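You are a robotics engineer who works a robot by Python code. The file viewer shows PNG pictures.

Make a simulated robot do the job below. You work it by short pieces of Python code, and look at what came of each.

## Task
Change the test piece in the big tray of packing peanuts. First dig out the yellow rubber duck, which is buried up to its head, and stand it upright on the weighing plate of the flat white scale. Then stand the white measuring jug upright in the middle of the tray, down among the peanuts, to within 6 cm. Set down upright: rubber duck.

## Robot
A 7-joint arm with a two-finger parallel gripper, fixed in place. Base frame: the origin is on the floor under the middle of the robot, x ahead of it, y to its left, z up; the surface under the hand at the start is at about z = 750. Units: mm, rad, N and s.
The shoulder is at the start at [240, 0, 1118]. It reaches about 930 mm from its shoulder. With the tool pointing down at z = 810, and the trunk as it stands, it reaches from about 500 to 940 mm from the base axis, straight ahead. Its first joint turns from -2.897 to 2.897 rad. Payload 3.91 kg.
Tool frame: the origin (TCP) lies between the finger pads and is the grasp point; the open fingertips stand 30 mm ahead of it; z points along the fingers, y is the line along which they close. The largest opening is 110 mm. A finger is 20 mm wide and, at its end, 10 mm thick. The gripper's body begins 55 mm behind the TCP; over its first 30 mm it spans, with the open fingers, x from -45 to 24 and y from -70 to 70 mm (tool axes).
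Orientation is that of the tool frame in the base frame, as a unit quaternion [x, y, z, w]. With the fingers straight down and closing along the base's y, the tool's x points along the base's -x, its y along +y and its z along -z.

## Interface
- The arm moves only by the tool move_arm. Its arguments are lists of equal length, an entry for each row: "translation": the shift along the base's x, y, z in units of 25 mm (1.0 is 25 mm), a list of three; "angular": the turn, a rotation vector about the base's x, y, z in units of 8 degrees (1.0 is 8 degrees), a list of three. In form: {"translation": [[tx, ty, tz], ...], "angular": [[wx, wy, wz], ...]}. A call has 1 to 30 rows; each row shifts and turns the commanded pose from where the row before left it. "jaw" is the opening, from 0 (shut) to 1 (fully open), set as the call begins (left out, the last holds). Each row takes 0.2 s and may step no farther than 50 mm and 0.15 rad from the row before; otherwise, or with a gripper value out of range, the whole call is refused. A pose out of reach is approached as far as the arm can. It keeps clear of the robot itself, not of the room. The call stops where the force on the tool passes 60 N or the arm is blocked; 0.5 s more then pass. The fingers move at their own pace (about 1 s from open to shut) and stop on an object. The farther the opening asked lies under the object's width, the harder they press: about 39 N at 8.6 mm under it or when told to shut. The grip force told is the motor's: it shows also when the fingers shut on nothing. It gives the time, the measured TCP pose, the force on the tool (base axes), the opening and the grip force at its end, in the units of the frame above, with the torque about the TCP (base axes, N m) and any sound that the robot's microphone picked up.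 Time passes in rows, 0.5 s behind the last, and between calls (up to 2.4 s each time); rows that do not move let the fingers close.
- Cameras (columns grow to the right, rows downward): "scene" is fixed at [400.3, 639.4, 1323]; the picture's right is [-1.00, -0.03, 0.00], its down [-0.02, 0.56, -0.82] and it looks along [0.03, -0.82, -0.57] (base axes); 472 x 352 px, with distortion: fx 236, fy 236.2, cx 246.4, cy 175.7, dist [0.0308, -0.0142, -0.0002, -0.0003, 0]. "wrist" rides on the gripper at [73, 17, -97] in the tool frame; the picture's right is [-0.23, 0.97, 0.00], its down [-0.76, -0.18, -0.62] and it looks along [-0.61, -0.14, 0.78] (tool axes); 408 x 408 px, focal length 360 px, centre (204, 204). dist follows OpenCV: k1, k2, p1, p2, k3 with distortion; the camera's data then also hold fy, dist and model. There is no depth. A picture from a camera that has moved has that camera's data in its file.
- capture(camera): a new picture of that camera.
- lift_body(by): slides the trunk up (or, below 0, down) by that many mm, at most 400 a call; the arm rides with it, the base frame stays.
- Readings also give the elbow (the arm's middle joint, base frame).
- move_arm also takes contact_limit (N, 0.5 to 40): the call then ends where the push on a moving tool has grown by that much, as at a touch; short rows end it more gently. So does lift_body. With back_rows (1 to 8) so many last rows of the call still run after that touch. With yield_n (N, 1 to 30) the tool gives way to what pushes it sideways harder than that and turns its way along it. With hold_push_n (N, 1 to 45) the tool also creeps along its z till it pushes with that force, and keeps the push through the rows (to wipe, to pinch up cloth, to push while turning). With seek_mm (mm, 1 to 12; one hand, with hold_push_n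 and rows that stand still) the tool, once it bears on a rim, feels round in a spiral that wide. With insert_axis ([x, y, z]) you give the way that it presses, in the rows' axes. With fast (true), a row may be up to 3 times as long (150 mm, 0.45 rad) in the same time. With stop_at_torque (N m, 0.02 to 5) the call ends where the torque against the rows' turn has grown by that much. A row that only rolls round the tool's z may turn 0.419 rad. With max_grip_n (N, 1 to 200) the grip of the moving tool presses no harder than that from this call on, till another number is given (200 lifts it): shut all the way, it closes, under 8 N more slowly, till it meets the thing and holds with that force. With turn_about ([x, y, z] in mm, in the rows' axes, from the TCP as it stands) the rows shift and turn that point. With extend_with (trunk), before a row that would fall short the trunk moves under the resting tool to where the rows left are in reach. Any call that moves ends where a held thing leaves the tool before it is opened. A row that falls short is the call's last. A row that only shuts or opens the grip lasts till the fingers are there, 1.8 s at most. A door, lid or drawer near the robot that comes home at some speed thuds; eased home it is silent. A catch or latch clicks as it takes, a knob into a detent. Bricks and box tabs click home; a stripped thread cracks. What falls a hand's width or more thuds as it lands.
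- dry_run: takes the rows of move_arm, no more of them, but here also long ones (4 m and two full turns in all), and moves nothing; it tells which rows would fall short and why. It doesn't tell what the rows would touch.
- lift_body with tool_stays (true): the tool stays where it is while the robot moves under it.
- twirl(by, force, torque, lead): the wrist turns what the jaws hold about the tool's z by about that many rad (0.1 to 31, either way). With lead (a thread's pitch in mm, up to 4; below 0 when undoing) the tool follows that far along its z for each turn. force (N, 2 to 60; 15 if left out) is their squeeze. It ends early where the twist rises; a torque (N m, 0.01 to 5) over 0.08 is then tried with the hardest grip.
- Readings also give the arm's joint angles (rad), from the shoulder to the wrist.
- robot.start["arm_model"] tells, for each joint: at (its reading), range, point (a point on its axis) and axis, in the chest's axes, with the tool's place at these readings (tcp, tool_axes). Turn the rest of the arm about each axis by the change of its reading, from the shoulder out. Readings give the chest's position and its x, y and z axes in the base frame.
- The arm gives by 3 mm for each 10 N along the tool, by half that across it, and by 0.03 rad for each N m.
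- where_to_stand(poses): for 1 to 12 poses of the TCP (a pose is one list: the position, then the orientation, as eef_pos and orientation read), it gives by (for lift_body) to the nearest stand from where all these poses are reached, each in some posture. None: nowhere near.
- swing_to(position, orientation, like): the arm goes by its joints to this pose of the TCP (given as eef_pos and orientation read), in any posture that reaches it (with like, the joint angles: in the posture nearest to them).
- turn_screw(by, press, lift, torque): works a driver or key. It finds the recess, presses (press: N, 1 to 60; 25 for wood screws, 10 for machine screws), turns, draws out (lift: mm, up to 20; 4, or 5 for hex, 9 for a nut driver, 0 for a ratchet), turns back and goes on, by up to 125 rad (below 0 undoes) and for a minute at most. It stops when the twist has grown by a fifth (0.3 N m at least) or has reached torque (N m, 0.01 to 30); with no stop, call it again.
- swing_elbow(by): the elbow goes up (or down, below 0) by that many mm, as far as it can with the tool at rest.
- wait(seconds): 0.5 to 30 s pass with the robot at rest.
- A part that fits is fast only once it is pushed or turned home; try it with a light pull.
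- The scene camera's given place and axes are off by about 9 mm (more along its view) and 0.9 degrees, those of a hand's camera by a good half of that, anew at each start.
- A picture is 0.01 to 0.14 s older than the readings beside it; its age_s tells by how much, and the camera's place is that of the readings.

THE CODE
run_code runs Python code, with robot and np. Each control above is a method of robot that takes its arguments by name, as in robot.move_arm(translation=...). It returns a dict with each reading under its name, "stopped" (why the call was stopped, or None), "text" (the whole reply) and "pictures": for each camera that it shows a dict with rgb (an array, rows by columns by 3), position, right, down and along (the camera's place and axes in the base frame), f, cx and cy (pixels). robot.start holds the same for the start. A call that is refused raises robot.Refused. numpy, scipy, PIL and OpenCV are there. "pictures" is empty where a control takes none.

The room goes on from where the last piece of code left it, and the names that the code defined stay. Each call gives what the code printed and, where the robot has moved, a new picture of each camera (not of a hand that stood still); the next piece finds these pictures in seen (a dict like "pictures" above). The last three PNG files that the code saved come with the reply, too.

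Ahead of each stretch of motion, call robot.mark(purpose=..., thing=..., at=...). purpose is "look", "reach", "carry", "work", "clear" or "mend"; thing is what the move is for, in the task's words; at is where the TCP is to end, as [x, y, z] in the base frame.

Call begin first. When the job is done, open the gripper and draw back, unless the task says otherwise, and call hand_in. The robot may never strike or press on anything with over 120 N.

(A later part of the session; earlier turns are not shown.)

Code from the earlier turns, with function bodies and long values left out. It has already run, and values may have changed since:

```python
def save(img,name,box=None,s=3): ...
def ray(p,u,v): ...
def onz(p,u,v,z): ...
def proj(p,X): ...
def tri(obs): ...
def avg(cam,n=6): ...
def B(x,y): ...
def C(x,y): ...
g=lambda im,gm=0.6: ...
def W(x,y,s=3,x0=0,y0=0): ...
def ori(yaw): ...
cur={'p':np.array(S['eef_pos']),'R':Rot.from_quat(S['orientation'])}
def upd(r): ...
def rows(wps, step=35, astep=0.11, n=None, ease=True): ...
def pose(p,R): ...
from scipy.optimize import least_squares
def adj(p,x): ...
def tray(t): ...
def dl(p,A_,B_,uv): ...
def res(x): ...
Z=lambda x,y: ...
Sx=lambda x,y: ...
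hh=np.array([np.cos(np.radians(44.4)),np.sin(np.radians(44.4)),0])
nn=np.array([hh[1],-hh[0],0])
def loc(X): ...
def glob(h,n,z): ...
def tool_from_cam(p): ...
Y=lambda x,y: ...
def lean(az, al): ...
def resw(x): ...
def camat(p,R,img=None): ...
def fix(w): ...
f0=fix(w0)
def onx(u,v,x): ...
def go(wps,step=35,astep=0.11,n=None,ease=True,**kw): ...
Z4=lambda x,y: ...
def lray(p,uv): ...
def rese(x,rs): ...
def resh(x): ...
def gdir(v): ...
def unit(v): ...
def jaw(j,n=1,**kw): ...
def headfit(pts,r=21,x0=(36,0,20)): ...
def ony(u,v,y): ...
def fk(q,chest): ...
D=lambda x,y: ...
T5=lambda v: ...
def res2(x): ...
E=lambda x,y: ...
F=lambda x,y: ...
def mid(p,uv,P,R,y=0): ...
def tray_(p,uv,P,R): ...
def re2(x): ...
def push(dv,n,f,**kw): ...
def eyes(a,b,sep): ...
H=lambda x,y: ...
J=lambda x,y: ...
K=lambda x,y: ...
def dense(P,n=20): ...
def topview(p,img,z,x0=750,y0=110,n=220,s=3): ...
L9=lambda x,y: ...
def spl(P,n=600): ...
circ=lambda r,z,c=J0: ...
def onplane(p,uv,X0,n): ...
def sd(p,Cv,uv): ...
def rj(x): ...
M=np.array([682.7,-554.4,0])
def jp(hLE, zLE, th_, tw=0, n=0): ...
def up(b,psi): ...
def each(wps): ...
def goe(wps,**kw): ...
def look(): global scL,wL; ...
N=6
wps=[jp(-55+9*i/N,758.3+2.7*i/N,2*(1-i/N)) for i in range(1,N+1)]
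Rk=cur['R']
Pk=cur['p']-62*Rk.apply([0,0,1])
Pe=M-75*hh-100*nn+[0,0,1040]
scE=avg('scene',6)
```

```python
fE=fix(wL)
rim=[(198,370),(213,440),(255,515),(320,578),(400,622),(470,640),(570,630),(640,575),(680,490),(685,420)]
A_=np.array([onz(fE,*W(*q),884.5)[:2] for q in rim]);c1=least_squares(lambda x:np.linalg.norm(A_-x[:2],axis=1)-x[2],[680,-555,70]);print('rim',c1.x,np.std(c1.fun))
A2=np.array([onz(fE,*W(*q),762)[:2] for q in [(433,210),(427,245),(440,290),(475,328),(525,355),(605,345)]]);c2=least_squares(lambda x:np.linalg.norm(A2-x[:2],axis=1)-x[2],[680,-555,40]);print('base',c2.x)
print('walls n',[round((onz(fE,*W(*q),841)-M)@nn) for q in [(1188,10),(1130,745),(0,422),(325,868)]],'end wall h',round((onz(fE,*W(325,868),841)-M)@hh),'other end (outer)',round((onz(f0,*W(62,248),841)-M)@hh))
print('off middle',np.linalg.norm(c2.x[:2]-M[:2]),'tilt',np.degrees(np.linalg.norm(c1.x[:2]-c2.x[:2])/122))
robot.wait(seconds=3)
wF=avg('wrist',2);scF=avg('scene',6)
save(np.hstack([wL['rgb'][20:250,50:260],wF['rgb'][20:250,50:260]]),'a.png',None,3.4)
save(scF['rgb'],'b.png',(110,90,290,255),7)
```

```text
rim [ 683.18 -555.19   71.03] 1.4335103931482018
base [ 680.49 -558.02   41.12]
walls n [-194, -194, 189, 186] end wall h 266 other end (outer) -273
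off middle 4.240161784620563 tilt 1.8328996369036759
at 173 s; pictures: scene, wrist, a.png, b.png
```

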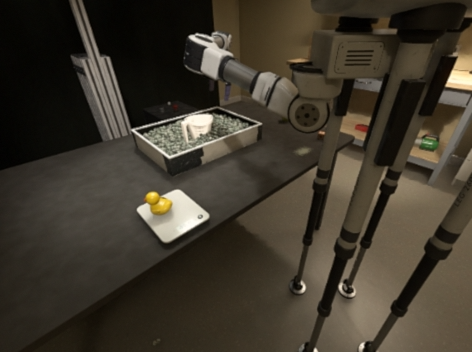

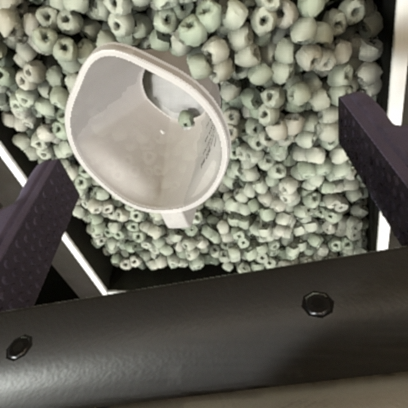

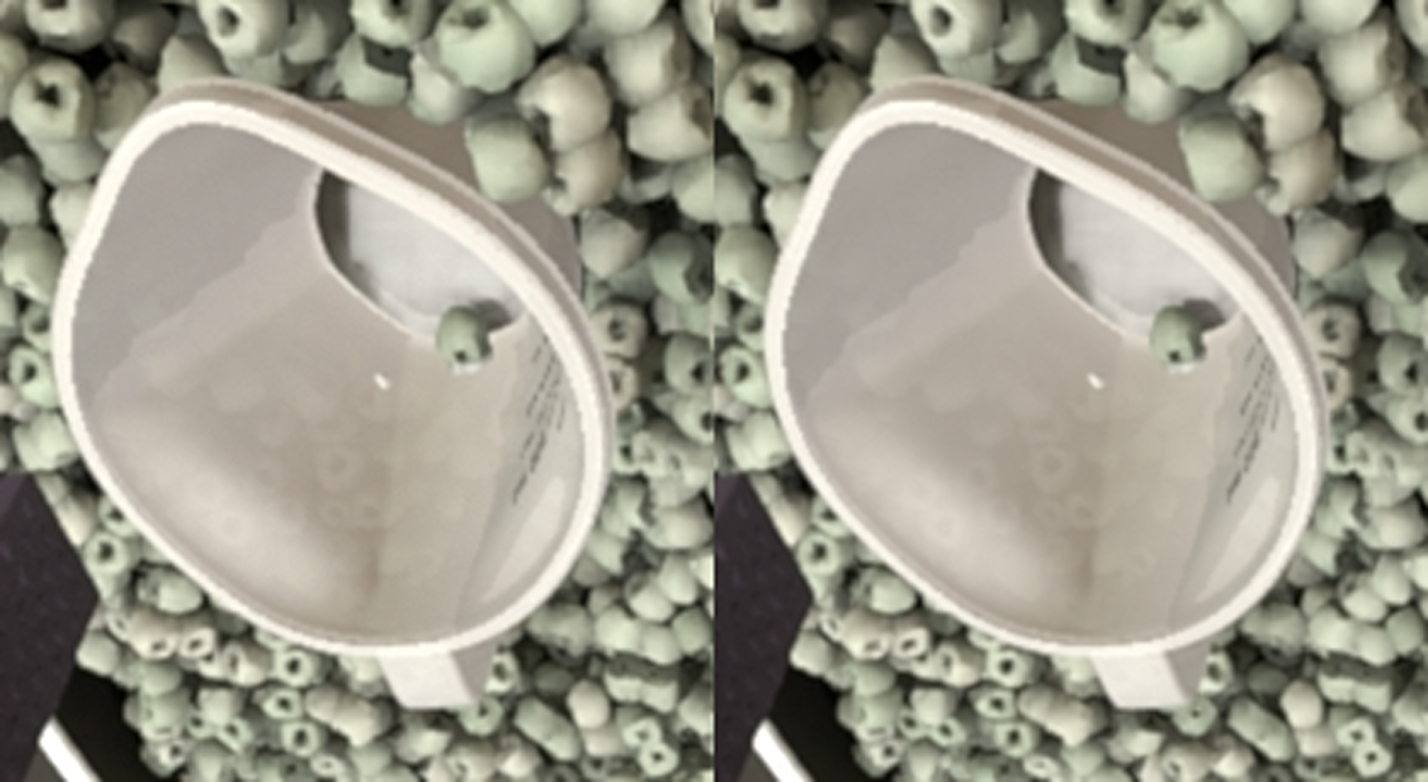

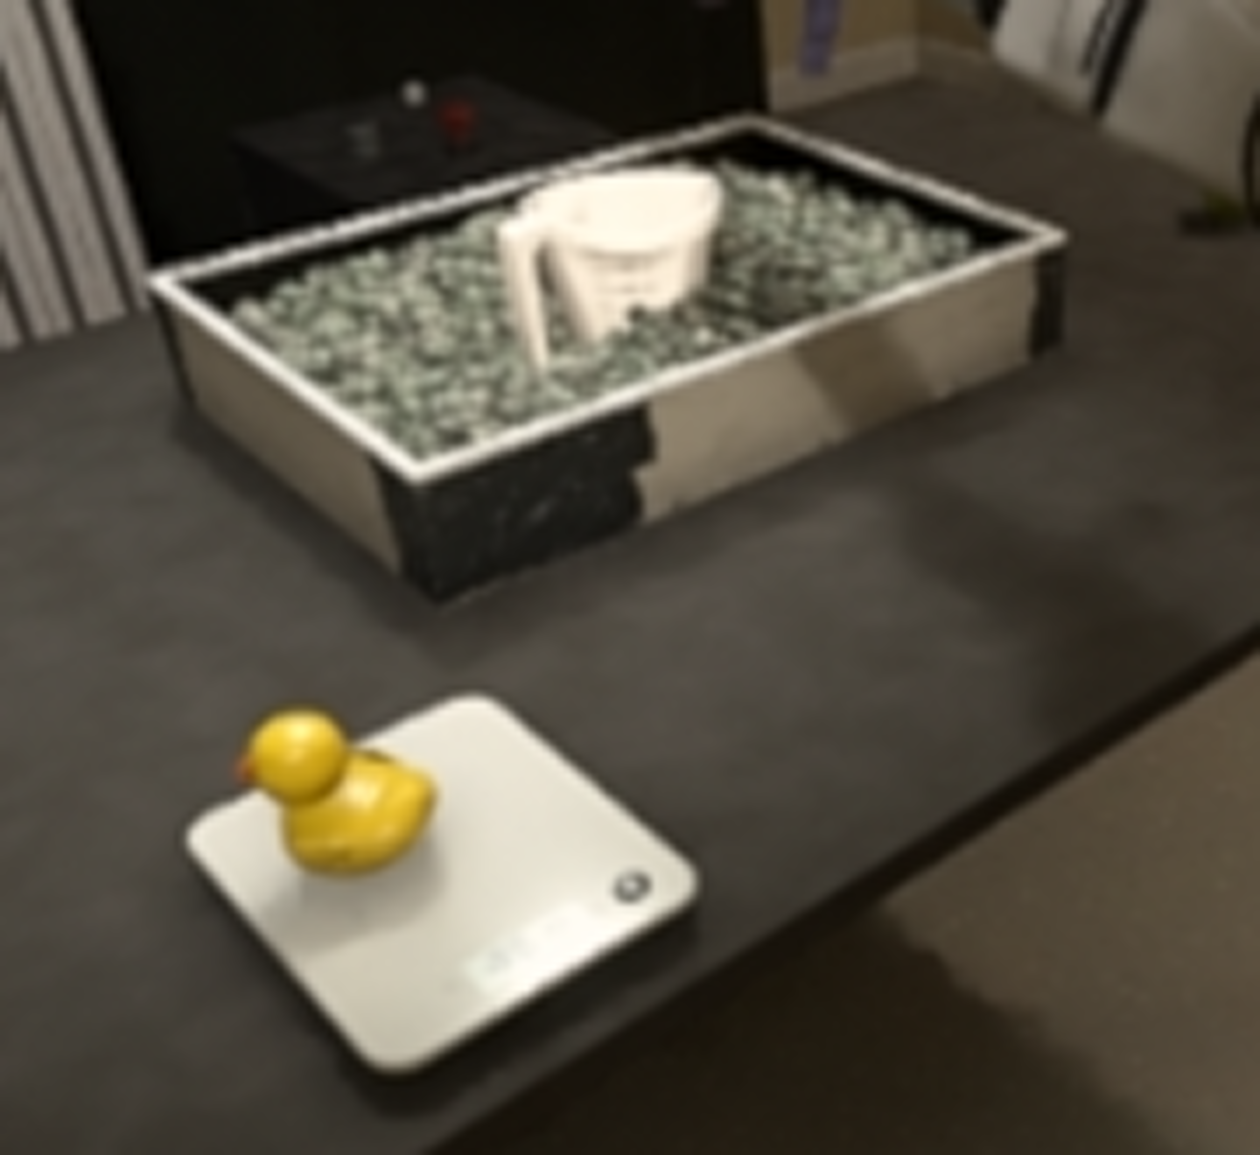

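Request:
hand_in()

```text
Handed in.
```

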